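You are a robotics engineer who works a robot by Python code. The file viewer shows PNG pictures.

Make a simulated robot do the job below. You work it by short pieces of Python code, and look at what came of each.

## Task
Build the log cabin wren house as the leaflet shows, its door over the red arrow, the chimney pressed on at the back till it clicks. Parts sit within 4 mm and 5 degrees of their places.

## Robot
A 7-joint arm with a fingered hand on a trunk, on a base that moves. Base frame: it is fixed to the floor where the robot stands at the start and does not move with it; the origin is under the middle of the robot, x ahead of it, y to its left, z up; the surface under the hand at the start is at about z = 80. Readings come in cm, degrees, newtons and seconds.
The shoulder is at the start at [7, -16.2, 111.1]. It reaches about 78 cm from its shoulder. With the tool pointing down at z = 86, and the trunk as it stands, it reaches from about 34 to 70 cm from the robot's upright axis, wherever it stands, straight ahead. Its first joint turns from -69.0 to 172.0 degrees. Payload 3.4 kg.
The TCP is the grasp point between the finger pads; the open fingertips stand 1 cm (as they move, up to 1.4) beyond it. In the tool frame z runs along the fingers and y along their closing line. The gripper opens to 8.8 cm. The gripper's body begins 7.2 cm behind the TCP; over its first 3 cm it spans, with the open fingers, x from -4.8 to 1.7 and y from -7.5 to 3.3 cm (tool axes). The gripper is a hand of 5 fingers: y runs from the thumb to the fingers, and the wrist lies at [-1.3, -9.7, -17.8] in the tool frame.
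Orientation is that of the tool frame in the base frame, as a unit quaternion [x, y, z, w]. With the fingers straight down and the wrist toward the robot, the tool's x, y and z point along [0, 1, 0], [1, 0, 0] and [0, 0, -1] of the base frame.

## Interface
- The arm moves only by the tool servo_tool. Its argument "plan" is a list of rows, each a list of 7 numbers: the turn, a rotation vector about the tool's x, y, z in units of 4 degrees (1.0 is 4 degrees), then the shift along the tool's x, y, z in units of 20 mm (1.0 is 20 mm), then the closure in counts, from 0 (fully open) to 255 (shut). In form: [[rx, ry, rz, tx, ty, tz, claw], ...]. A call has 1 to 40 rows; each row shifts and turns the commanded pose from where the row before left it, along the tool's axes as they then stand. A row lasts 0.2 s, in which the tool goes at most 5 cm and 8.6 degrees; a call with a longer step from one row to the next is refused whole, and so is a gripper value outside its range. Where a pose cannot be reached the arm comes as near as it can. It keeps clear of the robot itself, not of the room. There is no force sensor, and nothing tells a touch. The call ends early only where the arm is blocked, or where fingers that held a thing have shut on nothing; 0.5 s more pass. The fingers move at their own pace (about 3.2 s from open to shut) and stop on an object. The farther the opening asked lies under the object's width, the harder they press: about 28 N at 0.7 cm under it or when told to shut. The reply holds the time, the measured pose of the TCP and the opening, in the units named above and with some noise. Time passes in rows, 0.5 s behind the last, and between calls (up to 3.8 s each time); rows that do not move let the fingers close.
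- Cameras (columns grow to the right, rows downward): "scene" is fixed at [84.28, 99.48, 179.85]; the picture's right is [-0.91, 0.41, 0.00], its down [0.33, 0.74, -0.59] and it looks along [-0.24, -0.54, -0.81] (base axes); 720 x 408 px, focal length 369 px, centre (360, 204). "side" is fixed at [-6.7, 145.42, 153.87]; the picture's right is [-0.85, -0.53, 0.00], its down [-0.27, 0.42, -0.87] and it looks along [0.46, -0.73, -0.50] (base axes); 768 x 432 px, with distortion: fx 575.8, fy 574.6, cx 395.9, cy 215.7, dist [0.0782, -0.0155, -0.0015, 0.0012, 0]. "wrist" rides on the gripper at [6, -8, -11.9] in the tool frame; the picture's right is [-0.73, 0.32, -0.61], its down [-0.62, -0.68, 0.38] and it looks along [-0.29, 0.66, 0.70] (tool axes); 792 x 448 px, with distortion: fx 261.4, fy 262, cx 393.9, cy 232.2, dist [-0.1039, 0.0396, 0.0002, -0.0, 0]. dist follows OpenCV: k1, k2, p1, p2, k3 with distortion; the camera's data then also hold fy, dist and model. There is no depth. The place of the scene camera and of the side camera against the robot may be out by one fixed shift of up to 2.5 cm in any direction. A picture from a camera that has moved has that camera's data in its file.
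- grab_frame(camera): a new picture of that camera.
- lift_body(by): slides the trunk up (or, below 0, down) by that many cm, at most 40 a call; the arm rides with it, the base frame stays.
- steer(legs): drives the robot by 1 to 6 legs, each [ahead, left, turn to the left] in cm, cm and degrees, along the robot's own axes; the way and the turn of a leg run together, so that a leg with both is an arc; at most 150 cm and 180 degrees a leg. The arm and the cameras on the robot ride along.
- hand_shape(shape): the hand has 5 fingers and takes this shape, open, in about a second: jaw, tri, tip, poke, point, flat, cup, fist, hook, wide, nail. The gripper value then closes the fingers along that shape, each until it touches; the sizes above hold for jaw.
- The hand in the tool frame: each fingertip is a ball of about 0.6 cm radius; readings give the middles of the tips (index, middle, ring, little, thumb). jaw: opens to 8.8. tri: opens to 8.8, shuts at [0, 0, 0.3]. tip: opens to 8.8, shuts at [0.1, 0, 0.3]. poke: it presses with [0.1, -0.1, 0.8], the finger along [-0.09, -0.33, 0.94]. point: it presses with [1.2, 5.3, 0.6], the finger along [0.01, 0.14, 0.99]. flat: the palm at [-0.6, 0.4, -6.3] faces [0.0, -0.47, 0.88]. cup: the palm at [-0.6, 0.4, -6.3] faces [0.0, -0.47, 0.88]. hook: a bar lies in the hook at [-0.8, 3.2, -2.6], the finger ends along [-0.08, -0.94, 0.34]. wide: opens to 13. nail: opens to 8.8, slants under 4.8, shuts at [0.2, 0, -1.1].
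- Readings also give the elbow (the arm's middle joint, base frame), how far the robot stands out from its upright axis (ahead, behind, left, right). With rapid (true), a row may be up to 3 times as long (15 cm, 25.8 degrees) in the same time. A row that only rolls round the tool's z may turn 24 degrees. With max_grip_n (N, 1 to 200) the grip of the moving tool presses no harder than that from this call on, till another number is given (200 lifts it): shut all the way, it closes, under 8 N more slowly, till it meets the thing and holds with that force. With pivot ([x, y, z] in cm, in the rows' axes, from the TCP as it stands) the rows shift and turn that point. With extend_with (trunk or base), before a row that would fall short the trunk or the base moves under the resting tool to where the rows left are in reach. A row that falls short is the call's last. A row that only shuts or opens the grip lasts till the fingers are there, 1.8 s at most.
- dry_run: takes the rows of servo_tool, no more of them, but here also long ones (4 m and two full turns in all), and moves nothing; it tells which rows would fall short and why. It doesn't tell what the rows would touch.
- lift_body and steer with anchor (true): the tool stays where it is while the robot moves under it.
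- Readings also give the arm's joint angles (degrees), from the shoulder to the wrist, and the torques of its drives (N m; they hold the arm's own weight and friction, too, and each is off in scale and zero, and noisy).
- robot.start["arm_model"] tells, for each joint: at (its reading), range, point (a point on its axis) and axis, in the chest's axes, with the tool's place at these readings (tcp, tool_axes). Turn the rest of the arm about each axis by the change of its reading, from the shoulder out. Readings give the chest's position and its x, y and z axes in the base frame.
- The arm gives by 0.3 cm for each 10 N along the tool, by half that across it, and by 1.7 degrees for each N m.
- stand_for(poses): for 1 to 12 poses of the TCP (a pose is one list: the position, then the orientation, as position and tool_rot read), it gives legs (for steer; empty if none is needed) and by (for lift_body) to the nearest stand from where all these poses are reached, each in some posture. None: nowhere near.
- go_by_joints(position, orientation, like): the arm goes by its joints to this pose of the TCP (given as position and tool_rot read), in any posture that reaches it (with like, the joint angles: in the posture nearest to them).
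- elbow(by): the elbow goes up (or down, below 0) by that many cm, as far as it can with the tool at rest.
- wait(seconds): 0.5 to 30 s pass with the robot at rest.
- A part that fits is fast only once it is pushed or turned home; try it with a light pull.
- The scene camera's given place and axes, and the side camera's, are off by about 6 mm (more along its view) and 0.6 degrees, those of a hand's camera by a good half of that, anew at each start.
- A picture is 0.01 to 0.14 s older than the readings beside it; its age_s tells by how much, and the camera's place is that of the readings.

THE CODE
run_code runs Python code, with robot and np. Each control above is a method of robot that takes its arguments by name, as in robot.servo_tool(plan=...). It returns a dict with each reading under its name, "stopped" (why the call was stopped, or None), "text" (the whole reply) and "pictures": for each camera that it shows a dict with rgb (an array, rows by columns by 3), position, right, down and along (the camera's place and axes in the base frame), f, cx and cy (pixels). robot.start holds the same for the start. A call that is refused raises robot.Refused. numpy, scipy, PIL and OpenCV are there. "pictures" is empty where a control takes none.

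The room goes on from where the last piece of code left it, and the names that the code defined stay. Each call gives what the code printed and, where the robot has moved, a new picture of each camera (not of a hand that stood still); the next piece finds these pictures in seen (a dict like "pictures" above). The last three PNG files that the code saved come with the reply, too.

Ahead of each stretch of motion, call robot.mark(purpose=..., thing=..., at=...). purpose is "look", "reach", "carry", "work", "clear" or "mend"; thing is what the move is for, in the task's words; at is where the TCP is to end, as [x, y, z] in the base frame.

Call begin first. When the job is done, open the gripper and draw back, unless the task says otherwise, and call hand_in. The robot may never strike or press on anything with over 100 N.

Request:
begin()

```text
The code runs in /workdir/runs/start0.
time: 0.0
position: [56.77, -2.35, 102.4]
tool_rot: [0.707, 0.707, 0.0, -0.001]
gripper_width: 8.78
shape: jaw
fingertips: [[0.48, 4.89, 0.16], [-0.93, 5.0, 0.31], [-2.31, 5.06, -0.02], [-3.55, 4.8, -1.59], [-0.01, -5.04, 0.14]]
joint angles: [103.7, 25.3, -91.2, 94.6, -112.1, 80.8, -108.7]
joint torques: [13.38, -0.54, 4.6, -0.72, -0.45, -0.09, 0.16]
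elbow: [35.37, -26.53, 118.05]
trunk travel left (down, up): [-59.8, 34.2]
robot x, y, heading: [-0.01, -0.08, -0.0]
stands out: [63.2, 26.1, 26.1, 32.9]
chest position: [0.04, -0.1, 111.24]
chest axes: [[1.0, 0.0, -0.0011], [0.0, 1.0, 0.0012], [0.0011, -0.0012, 1.0]]
at 0 s; pictures: scene, wrist, side
```

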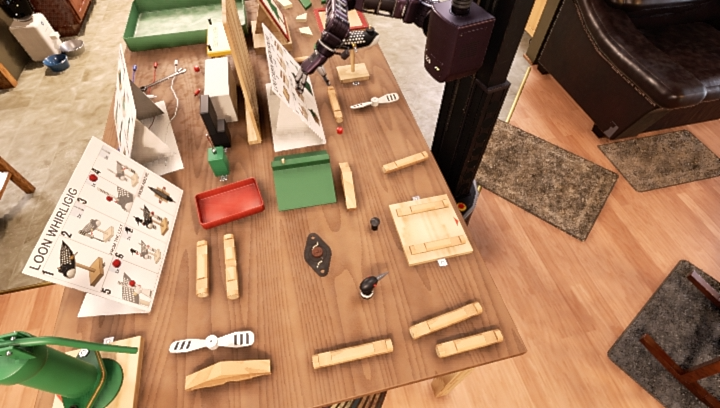

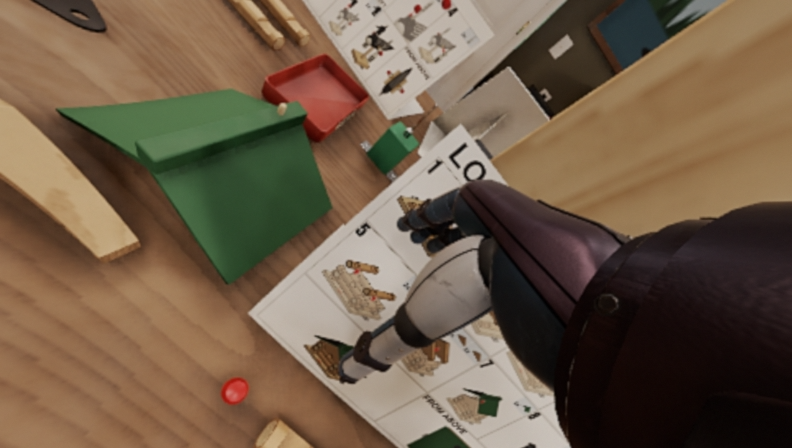

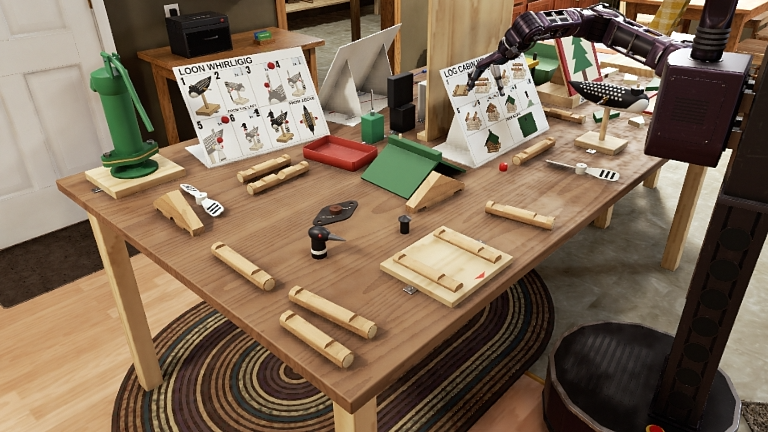

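```python
import cv2, json
from PIL import Image
print(robot.start.keys())
P=robot.start['pictures']
for k,v in P.items():
    print(k,{a:b for a,b in v.items() if a!='rgb'}, v['rgb'].shape)
print(robot.start['arm_model'])
def crop(pic,box,s,name):
    im=pic['rgb'] if isinstance(pic,dict) else pic
    x0,y0,x1,y1=box
    c=im[y0:y1,x0:x1]
    c=cv2.resize(c,None,fx=s,fy=s,interpolation=cv2.INTER_CUBIC)
    Image.fromarray(c).save(name)
crop(P['side'],(420,30,580,190),7,'a.png')
crop(P['wrist'],(230,100,600,448),3,'b.png')
crop(P['scene'],(150,70,530,408),3,'c.png')
```

```text
dict_keys(['stopped', 'text', 'time', 'position', 'tool_rot', 'gripper_width', 'shape', 'fingertips', 'joint angles', 'joint torques', 'elbow', 'trunk travel left (down, up)', 'robot x, y, heading', 'stands out', 'chest position', 'chest axes', 'pictures', 'arm_model'])
scene {'position': array([ 84.28,  99.48, 179.85]), 'right': array([-0.9121,  0.41  ,  0.    ]), 'down': array([ 0.3313,  0.737 , -0.5891]), 'along': array([-0.2416, -0.5373, -0.8081]), 'f': 369.1, 'cx': 360.0, 'cy': 204.0, 'age_s': 0.03} (408, 720, 3)
wrist {'position': array([ 48.94,   3.67, 114.25]), 'right': array([ 0.3228, -0.7266,  0.6065]), 'down': array([-0.6821, -0.6228, -0.3832]), 'along': array([ 0.6562, -0.2899, -0.6966]), 'f': 261.4, 'cx': 393.9, 'cy': 232.2, 'fy': 262.0, 'dist': array([-0.1039,  0.0396,  0.0002, -0.    ,  0.    ]), 'model': 'radial', 'age_s': 0.032} (448, 792, 3)
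side {'position': array([ -6.7 , 145.42, 153.87]), 'right': array([-0.8459, -0.5333,  0.    ]), 'down': array([-0.2671,  0.4238, -0.8655]), 'along': array([ 0.4616, -0.7321, -0.5009]), 'f': 575.8, 'cx': 395.9, 'cy': 215.7, 'fy': 574.6, 'dist': array([ 0.0782, -0.0155, -0.0015,  0.0012,  0.    ]), 'model': 'radial', 'age_s': 0.052} (432, 768, 3)
{'at': [103.66, 25.32, -91.24, 94.55, -112.13, 80.78, -108.72], 'range': [[-66.0, 170.0], [-23.0, 147.0], [-147.0, 147.0], [2.0, 144.0], [-164.0, 164.0], [-81.0, 81.0], [-172.0, 172.0]], 'point': [[6.88, -9.38, 0.02], [6.88, -16.04, 0.03], [15.02, -20.0, 2.02], [35.21, -26.66, 6.89], [40.72, -19.86, 8.04], [46.92, -3.27, 9.14], [50.24, -3.27, 4.75]], 'axis': [[0.0, -1.0, 0.0012], [0.2372, -0.0011, -0.9715], [0.8782, -0.4274, 0.2149], [-0.2282, 0.0207, 0.9734], [0.3495, 0.9349, 0.062], [-0.7558, 0.3204, -0.571], [0.6026, -0.001, -0.7981]], 'slides': [False, False, False, False, False, False, False], 'tcp': [56.63, -2.03, -8.63], 'tool_axes': [[0.0001, 1.0, -0.0012], [1.0, -0.0001, 0.0009], [0.0009, -0.0012, -1.0]]}
at 0 s; pictures: a.png, b.png, c.png
```

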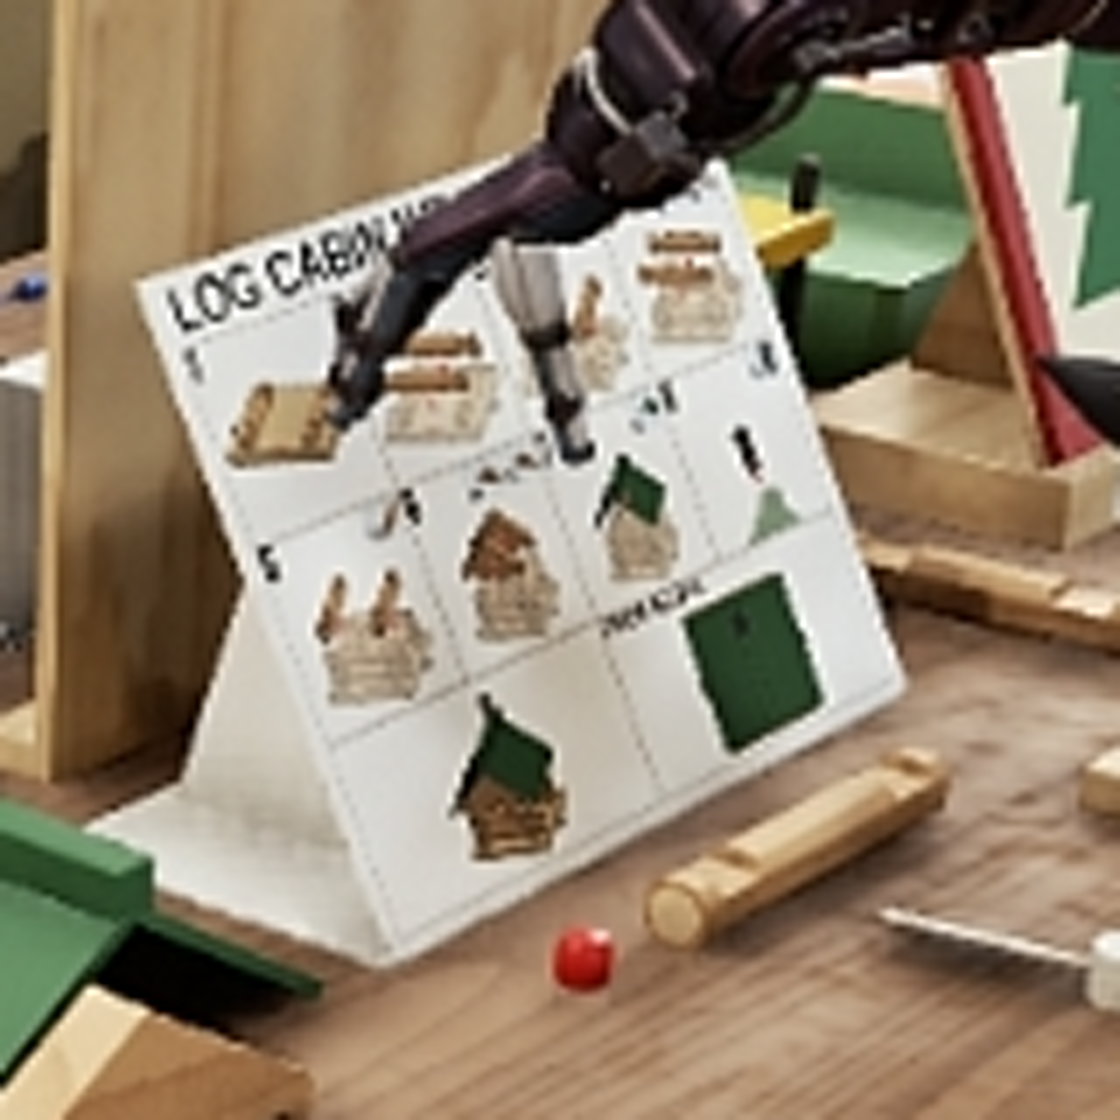

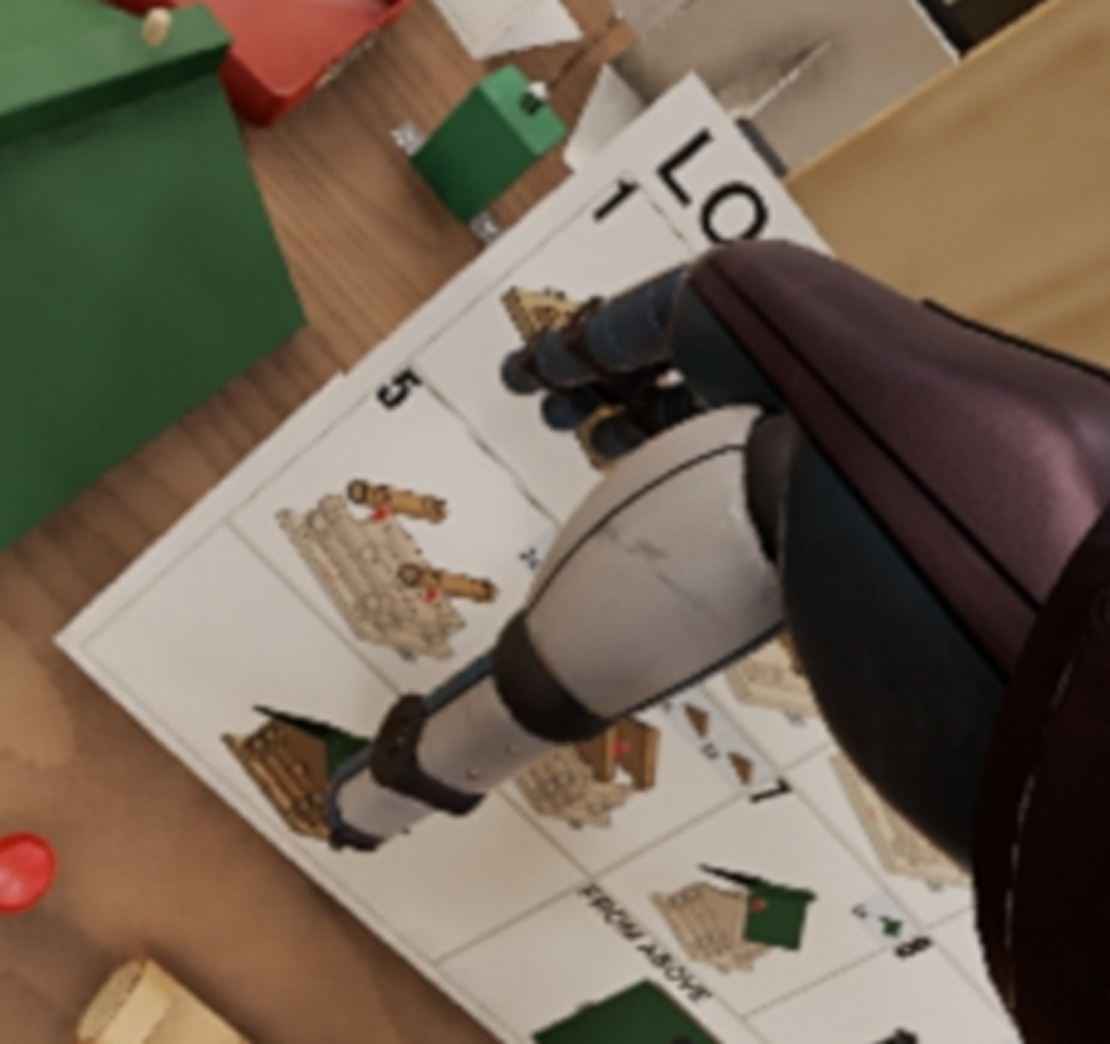

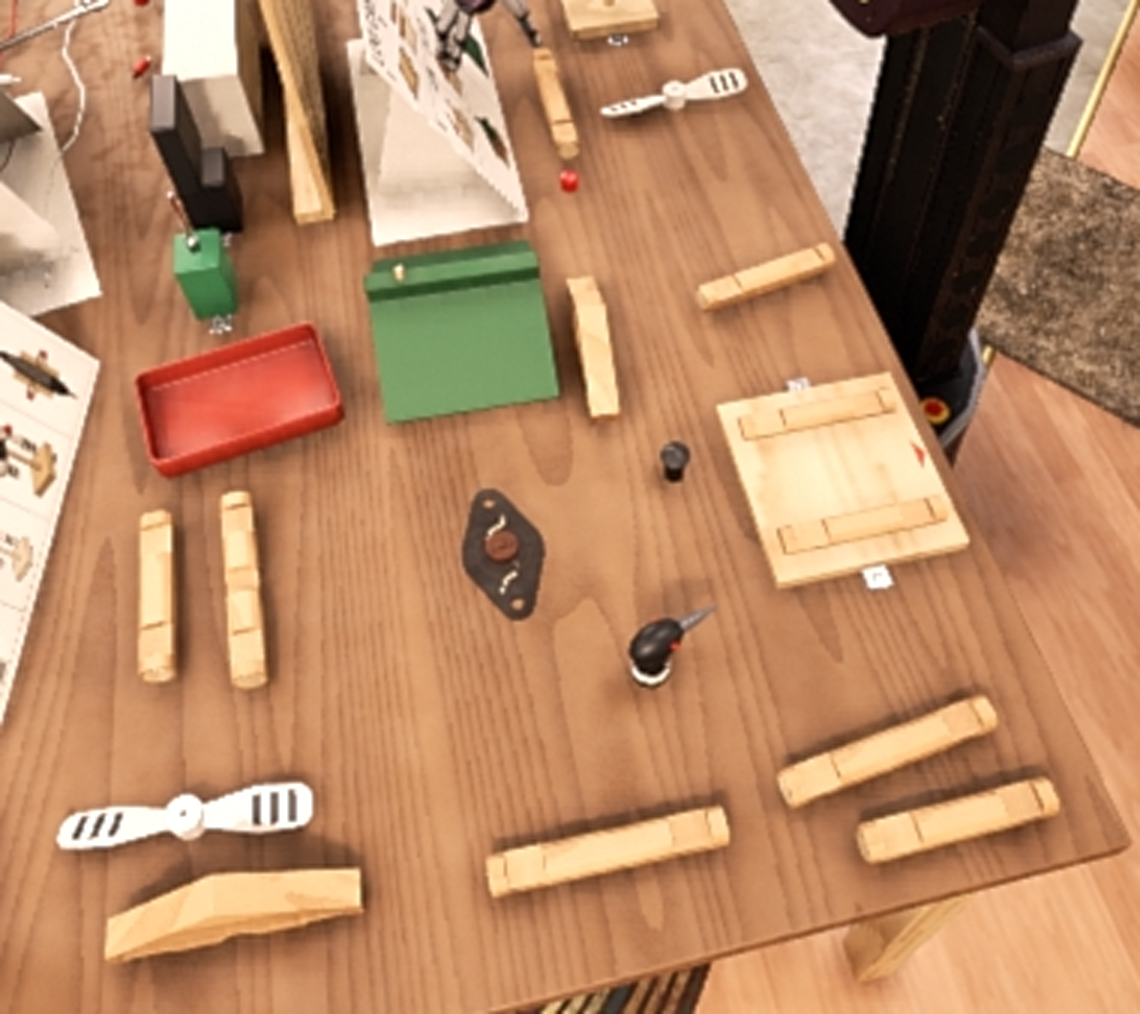

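```python
from scipy.spatial.transform import Rotation as Rot, Slerp
def grab(cam,n=1):
    ims=[]
    for i in range(n):
        r=robot.grab_frame(camera=cam); p=r['pictures'][cam]; ims.append(p['rgb'].astype(np.float32))
    p=dict(p); p['rgb']=np.clip(np.mean(ims,0)+.5,0,255).astype(np.uint8); p['r']={k:v for k,v in r.items() if k!='pictures'}
    return p
def KD(p):
    K=np.array([[p['f'],0,p['cx']],[0,p.get('fy',p['f']),p['cy']],[0,0,1.]])
    D=np.array(p.get('dist',np.zeros(5)),float)
    return K,D
def RC(p):
    R=np.array([p['right'],p['down'],p['along']],float)
    u,s,vt=np.linalg.svd(R); return u@vt
def proj(p,X):
    X=np.asarray(X,float); sh=X.shape[:-1]; X=X.reshape(-1,3)
    c=(X-p['position'])@RC(p).T
    K,D=KD(p)
    x=c[:,0]/c[:,2]; y=c[:,1]/c[:,2]; r2=x*x+y*y
    k=1+D[0]*r2+D[1]*r2**2+D[4]*r2**3
    xd=x*k+2*D[2]*x*y+D[3]*(r2+2*x*x); yd=y*k+D[2]*(r2+2*y*y)+2*D[3]*x*y
    uv=np.stack([K[0,0]*xd+K[0,2],K[1,1]*yd+K[1,2]],-1)
    uv[c[:,2]<=0.1]=-1e4
    return uv.reshape(*sh,2)
def ray(p,uv):
    K,D=KD(p)
    n=cv2.undistortPointsIter(np.array(uv,float).reshape(-1,1,2),K,D,None,None,(3,100,1e-9)).reshape(-1,2)
    d=np.c_[n,np.ones(len(n))]@RC(p)
    return d/np.linalg.norm(d,axis=1,keepdims=True)
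def onz(p,uv,z):
    d=ray(p,uv); t=(z-p['position'][2])/d[:,2]
    return p['position']+d*t[:,None]
def tri(obs):
    A=np.zeros((3,3));b=np.zeros(3);L=[]
    for p,uv in obs:
        d=ray(p,uv)[0];M=np.eye(3)-np.outer(d,d);A+=M;b+=M@p['position'];L.append((M,p['position']))
    X=np.linalg.solve(A,b)
    return X,[round(float(np.linalg.norm(M@(X-o))),2) for M,o in L]
def ortho(p,xr,yr,z,s,name=None,grid=5):
    # up = +x, left = +y
    xs=np.arange(xr[1],xr[0],-1/s); ys=np.arange(yr[1],yr[0],-1/s)
    Y,X=np.meshgrid(ys,xs)
    uv=proj(p,np.stack([X,Y,np.full_like(X,z)],-1)).astype(np.float32)
    im=cv2.remap(p['rgb'],uv[...,0],uv[...,1],cv2.INTER_CUBIC)
    if grid:
        ov=im.copy()
        for x in np.arange(np.ceil(xr[0]/grid)*grid,xr[1],grid):
            r=int(round((xr[1]-x)*s)); cv2.line(ov,(0,r),(im.shape[1],r),(0,255,255),1); cv2.putText(im,'%g'%x,(2,r-2),0,.45,(0,0,255),1);cv2.putText(ov,'%g'%x,(2,r-2),0,.45,(0,0,255),1)
        for y in np.arange(np.ceil(yr[0]/grid)*grid,yr[1],grid):
            c=int(round((yr[1]-y)*s)); cv2.line(ov,(c,0),(c,im.shape[0]),(0,255,255),1); cv2.putText(im,'%g'%y,(c+2,12),0,.45,(0,0,255),1);cv2.putText(ov,'%g'%y,(c+2,12),0,.45,(0,0,255),1)
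        im=cv2.addWeighted(im,.75,ov,.25,0)
    if name: Image.fromarray(im).save(name)
    return im
np.set_printoptions(precision=2,suppress=True)
S0=grab('scene',8); D0=grab('side',8); W0=grab('wrist',8)
print(S0['r']['text'])
ortho(S0,(15,100),(-25,95),81,11,'a.png')
ortho(D0,(15,100),(-25,95),81,11,'b.png')
crop(D0,(140,120,580,380),3,'c.png')
```

```text
taken
at 0 s; pictures: a.png, b.png, c.png
```

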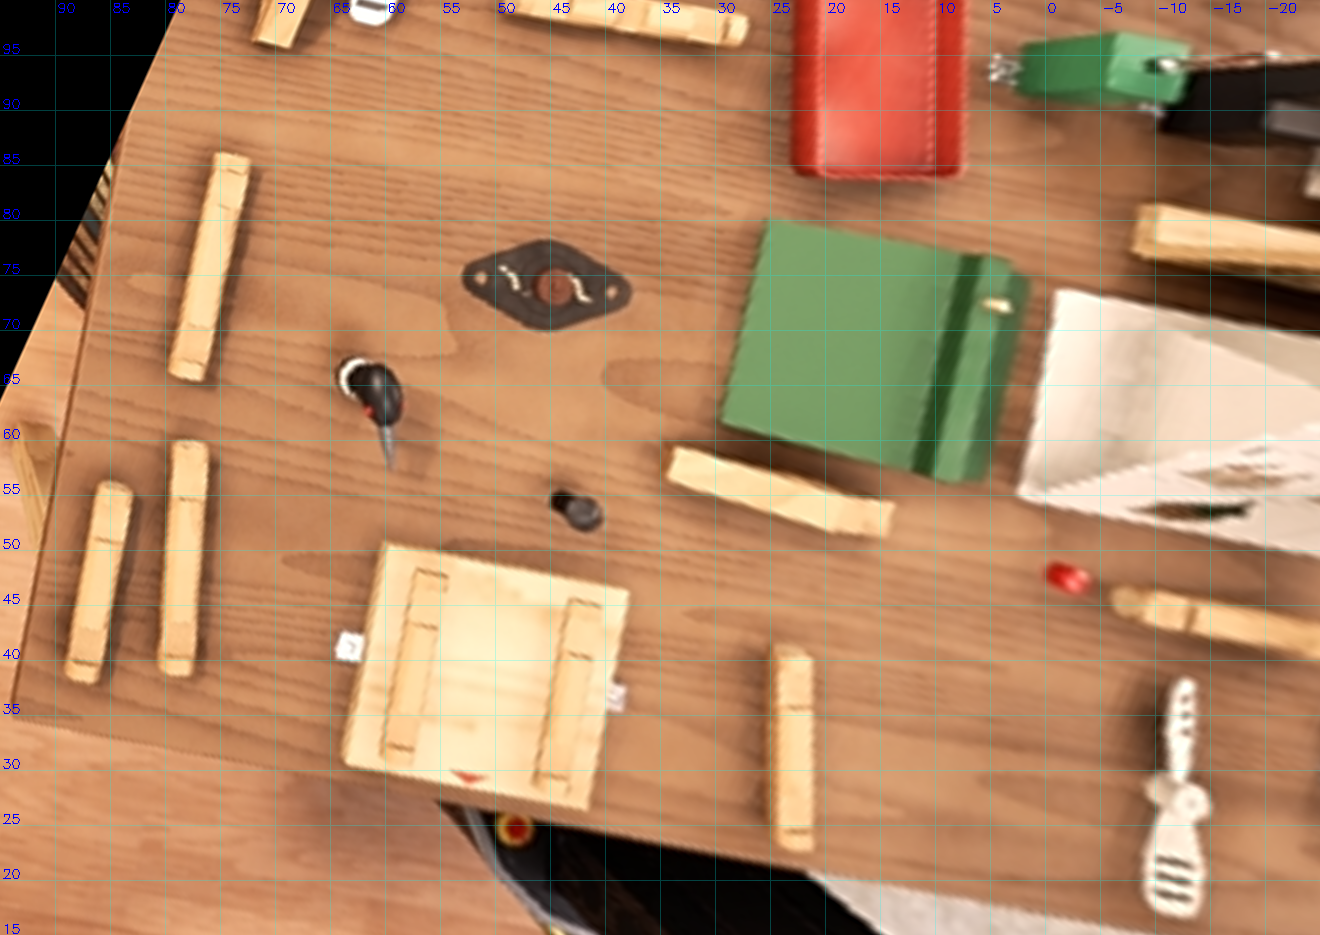

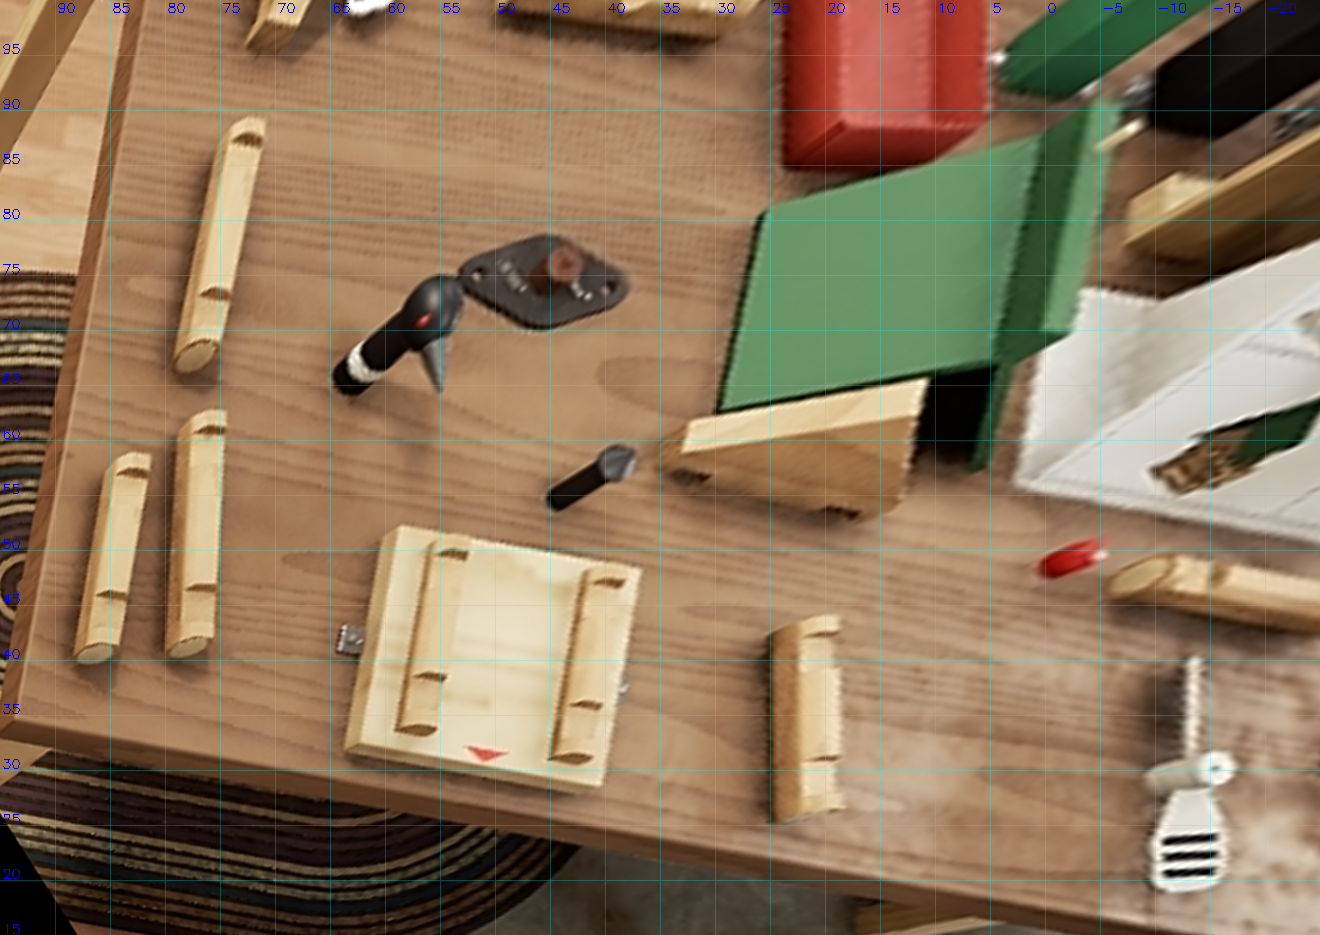

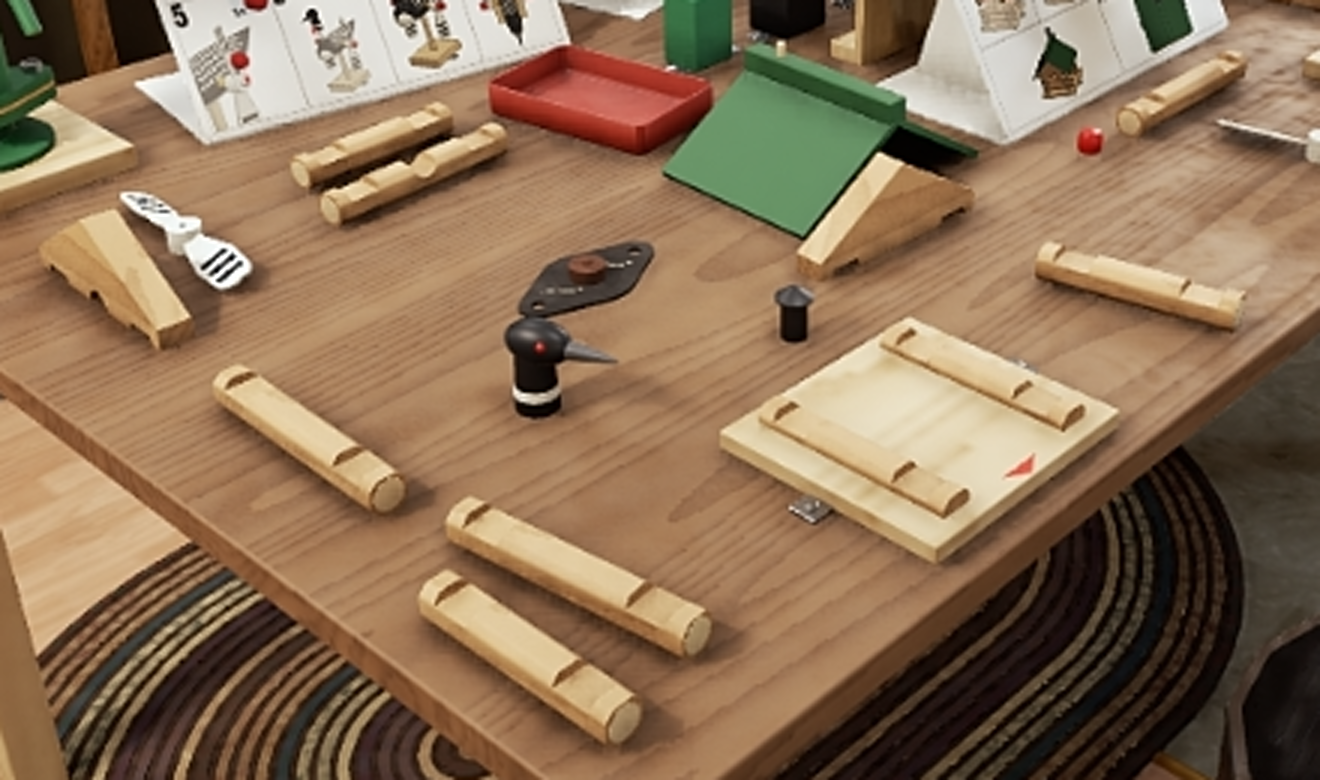

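```python
ortho(S0,(5,150),(-50,105),80.5,8,'a.png',grid=10)
crop(S0,(0,0,720,408),2,'b.png')
crop(D0,(0,0,768,432),2,'c.png')
```

```text
at 0 s; pictures: a.png, b.png, c.png
```

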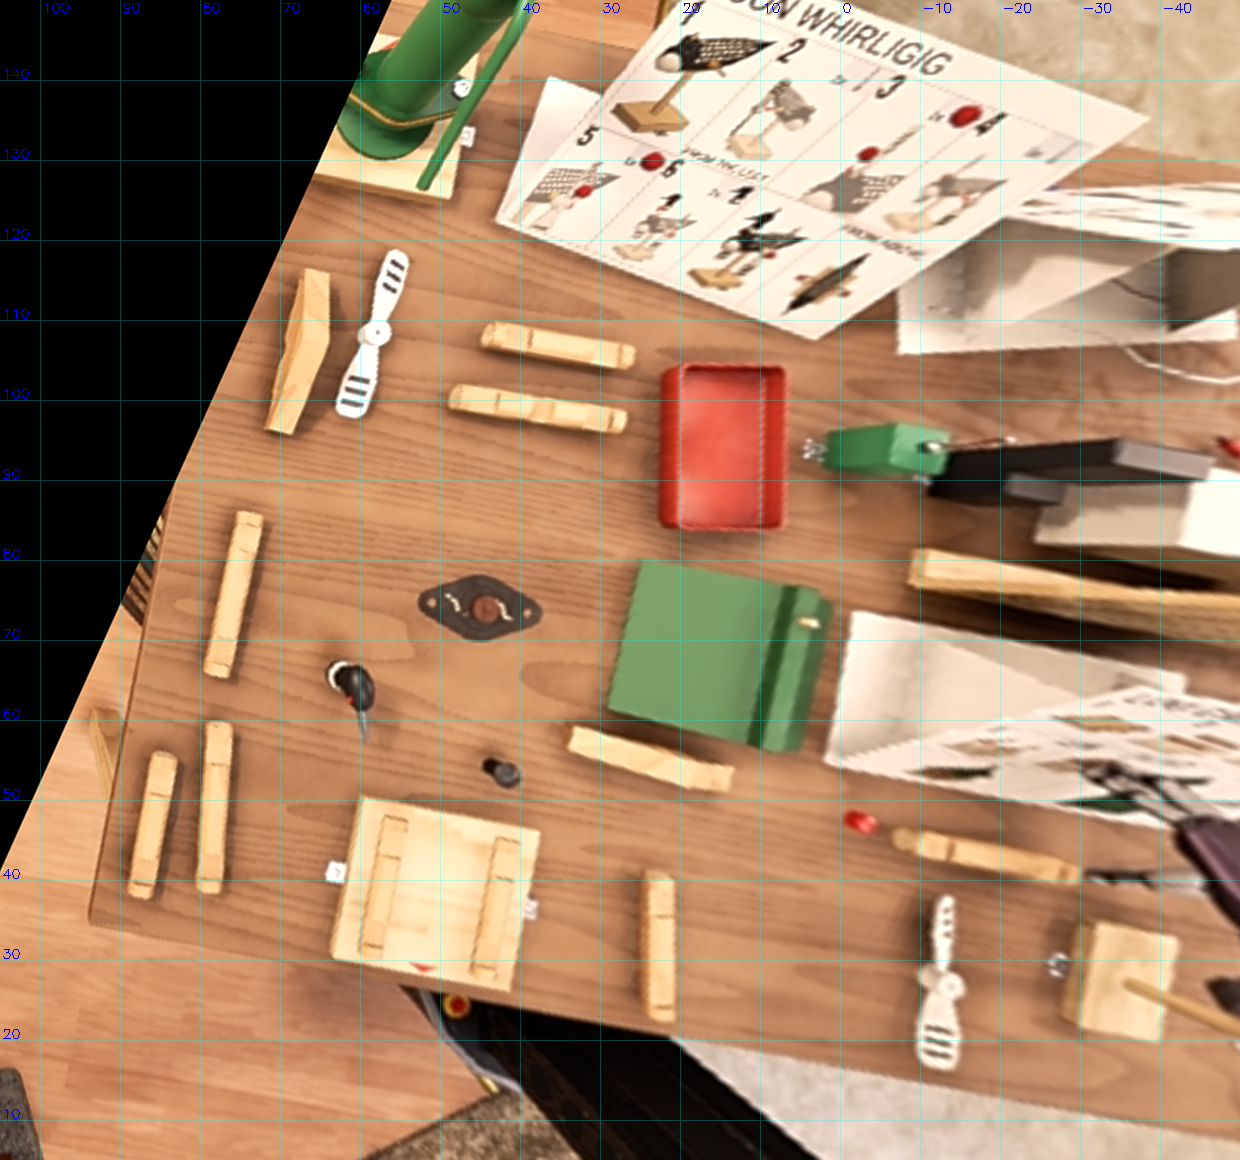

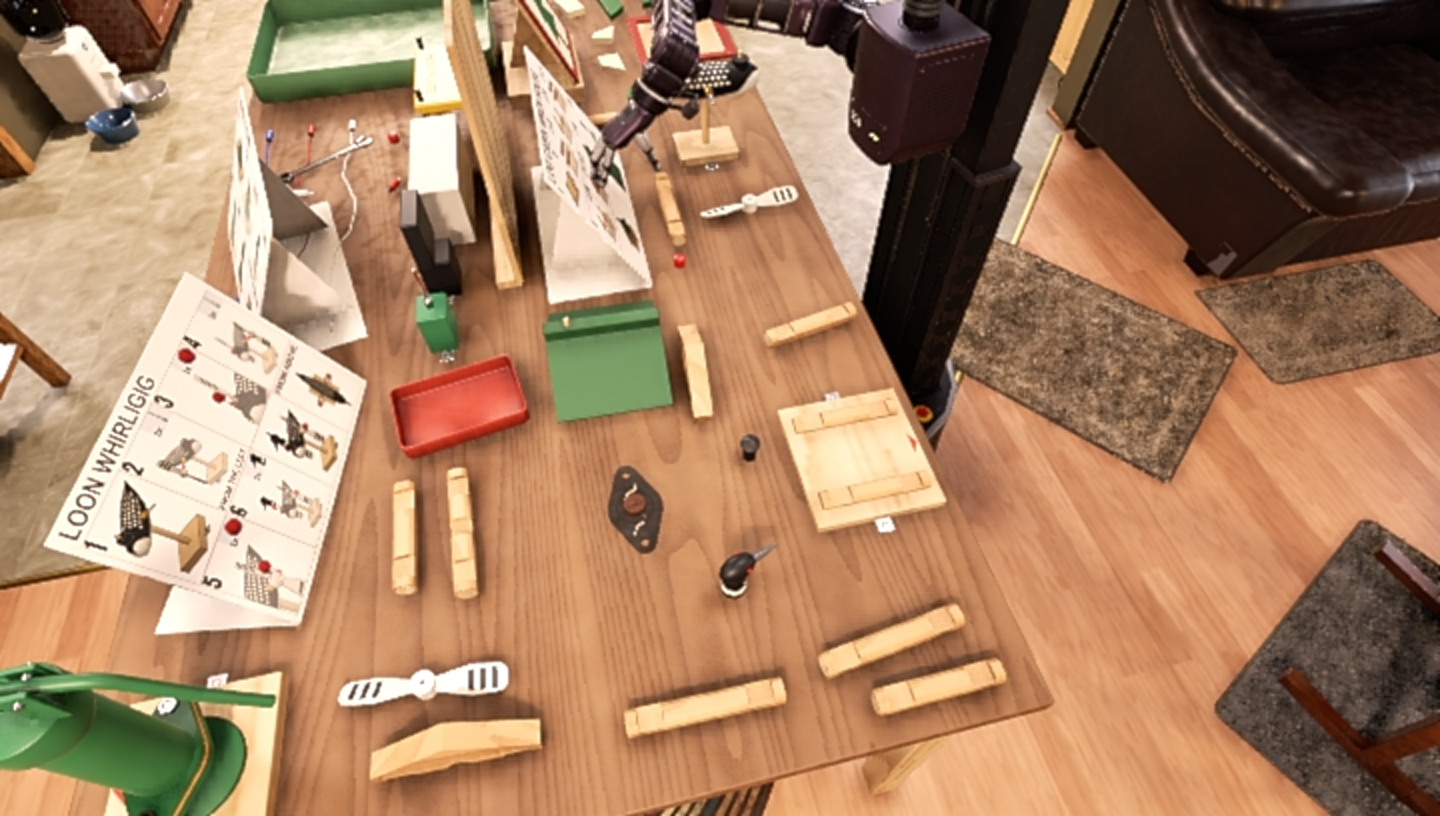

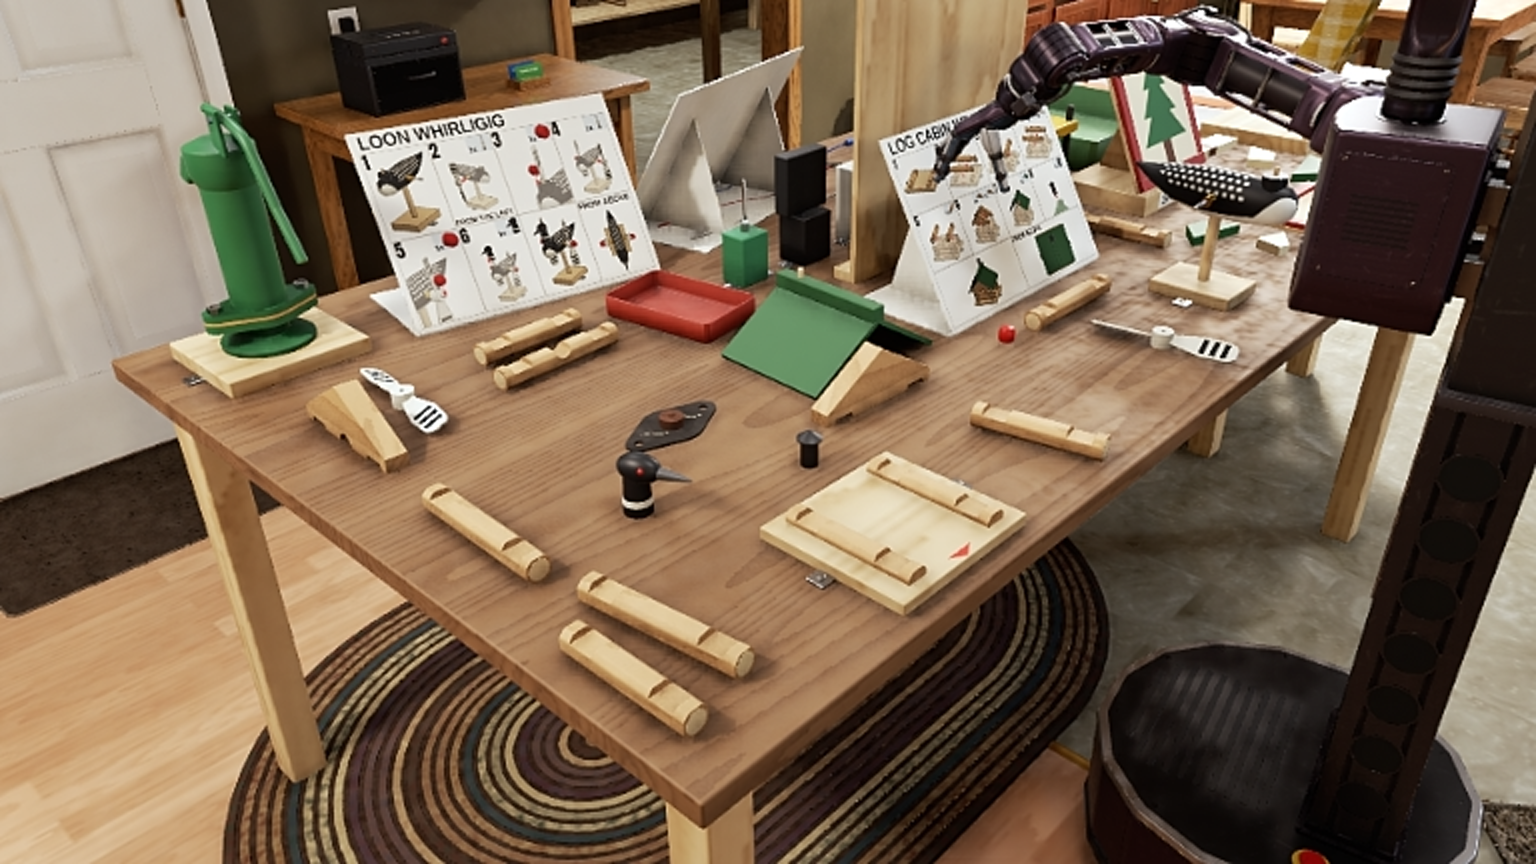

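```python
def zoom(pic,box,s,name=None,step=10,pts=None,lines=None,gain=1.0):
    im=pic['rgb'] if isinstance(pic,dict) else pic
    x0,y0,x1,y1=[int(round(b)) for b in box]
    M=np.array([[s,0,-(x0-.5)*s-.5],[0,s,-(y0-.5)*s-.5]],float)
    c=cv2.warpAffine(im,M,(int((x1-x0)*s),int((y1-y0)*s)),flags=cv2.INTER_CUBIC)
    if gain!=1: c=np.clip(255*(c/255.)**(1/gain),0,255).astype(np.uint8)
    f=lambda u,v:(int(round(((u-x0+.5)*s-.5)*16)),int(round(((v-y0+.5)*s-.5)*16)))
    if step:
        for u in range(int(np.ceil(x0/step)*step),x1,step):
            a=f(u,0)[0]//16; cv2.line(c,(a,0),(a,8),(0,255,255),1); cv2.putText(c,str(u),(a-12,20),0,.4,(0,255,255),1)
            for v in range(int(np.ceil(y0/step)*step),y1,step):
                cv2.circle(c,f(u,v),16,(0,255,255),-1,cv2.LINE_AA,4)
        for v in range(int(np.ceil(y0/step)*step),y1,step):
            b=f(0,v)[1]//16; cv2.line(c,(0,b),(8,b),(0,255,255),1); cv2.putText(c,str(v),(10,b+4),0,.4,(0,255,255),1)
    if lines is not None:
        for L in lines:
            col=(0,0,255)
            if isinstance(L,tuple): L,col=L
            for a,b in zip(L[:-1],L[1:]):
                if min(a[0],b[0])>-2000 and np.abs(np.r_[a,b]).max()<3000: cv2.line(c,f(*a),f(*b),col,1,cv2.LINE_AA,4)
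    if pts is not None:
        for q in pts:
            if np.abs(q).max()<3000: cv2.circle(c,f(*q),48,(255,0,255),1,cv2.LINE_AA,4)
    if name: Image.fromarray(c).save(name)
    return c
def tiles(ims,ncol,name):
    h=max(i.shape[0] for i in ims); w=max(i.shape[1] for i in ims); nr=-(-len(ims)//ncol)
    o=np.zeros((nr*(h+4),ncol*(w+4),3),np.uint8)
    for k,i in enumerate(ims):
        r,c=divmod(k,ncol); o[r*(h+4):r*(h+4)+i.shape[0],c*(w+4):c*(w+4)+i.shape[1]]=i
    Image.fromarray(o).save(name)
zoom(S0,(190,10,380,220),6,'a.png')
zoom(D0,(350,40,610,220),5.5,'b.png')
zoom(W0,(30,0,480,448),3,'c.png',step=20)
```

```text
at 0 s; pictures: a.png, b.png, c.png
```

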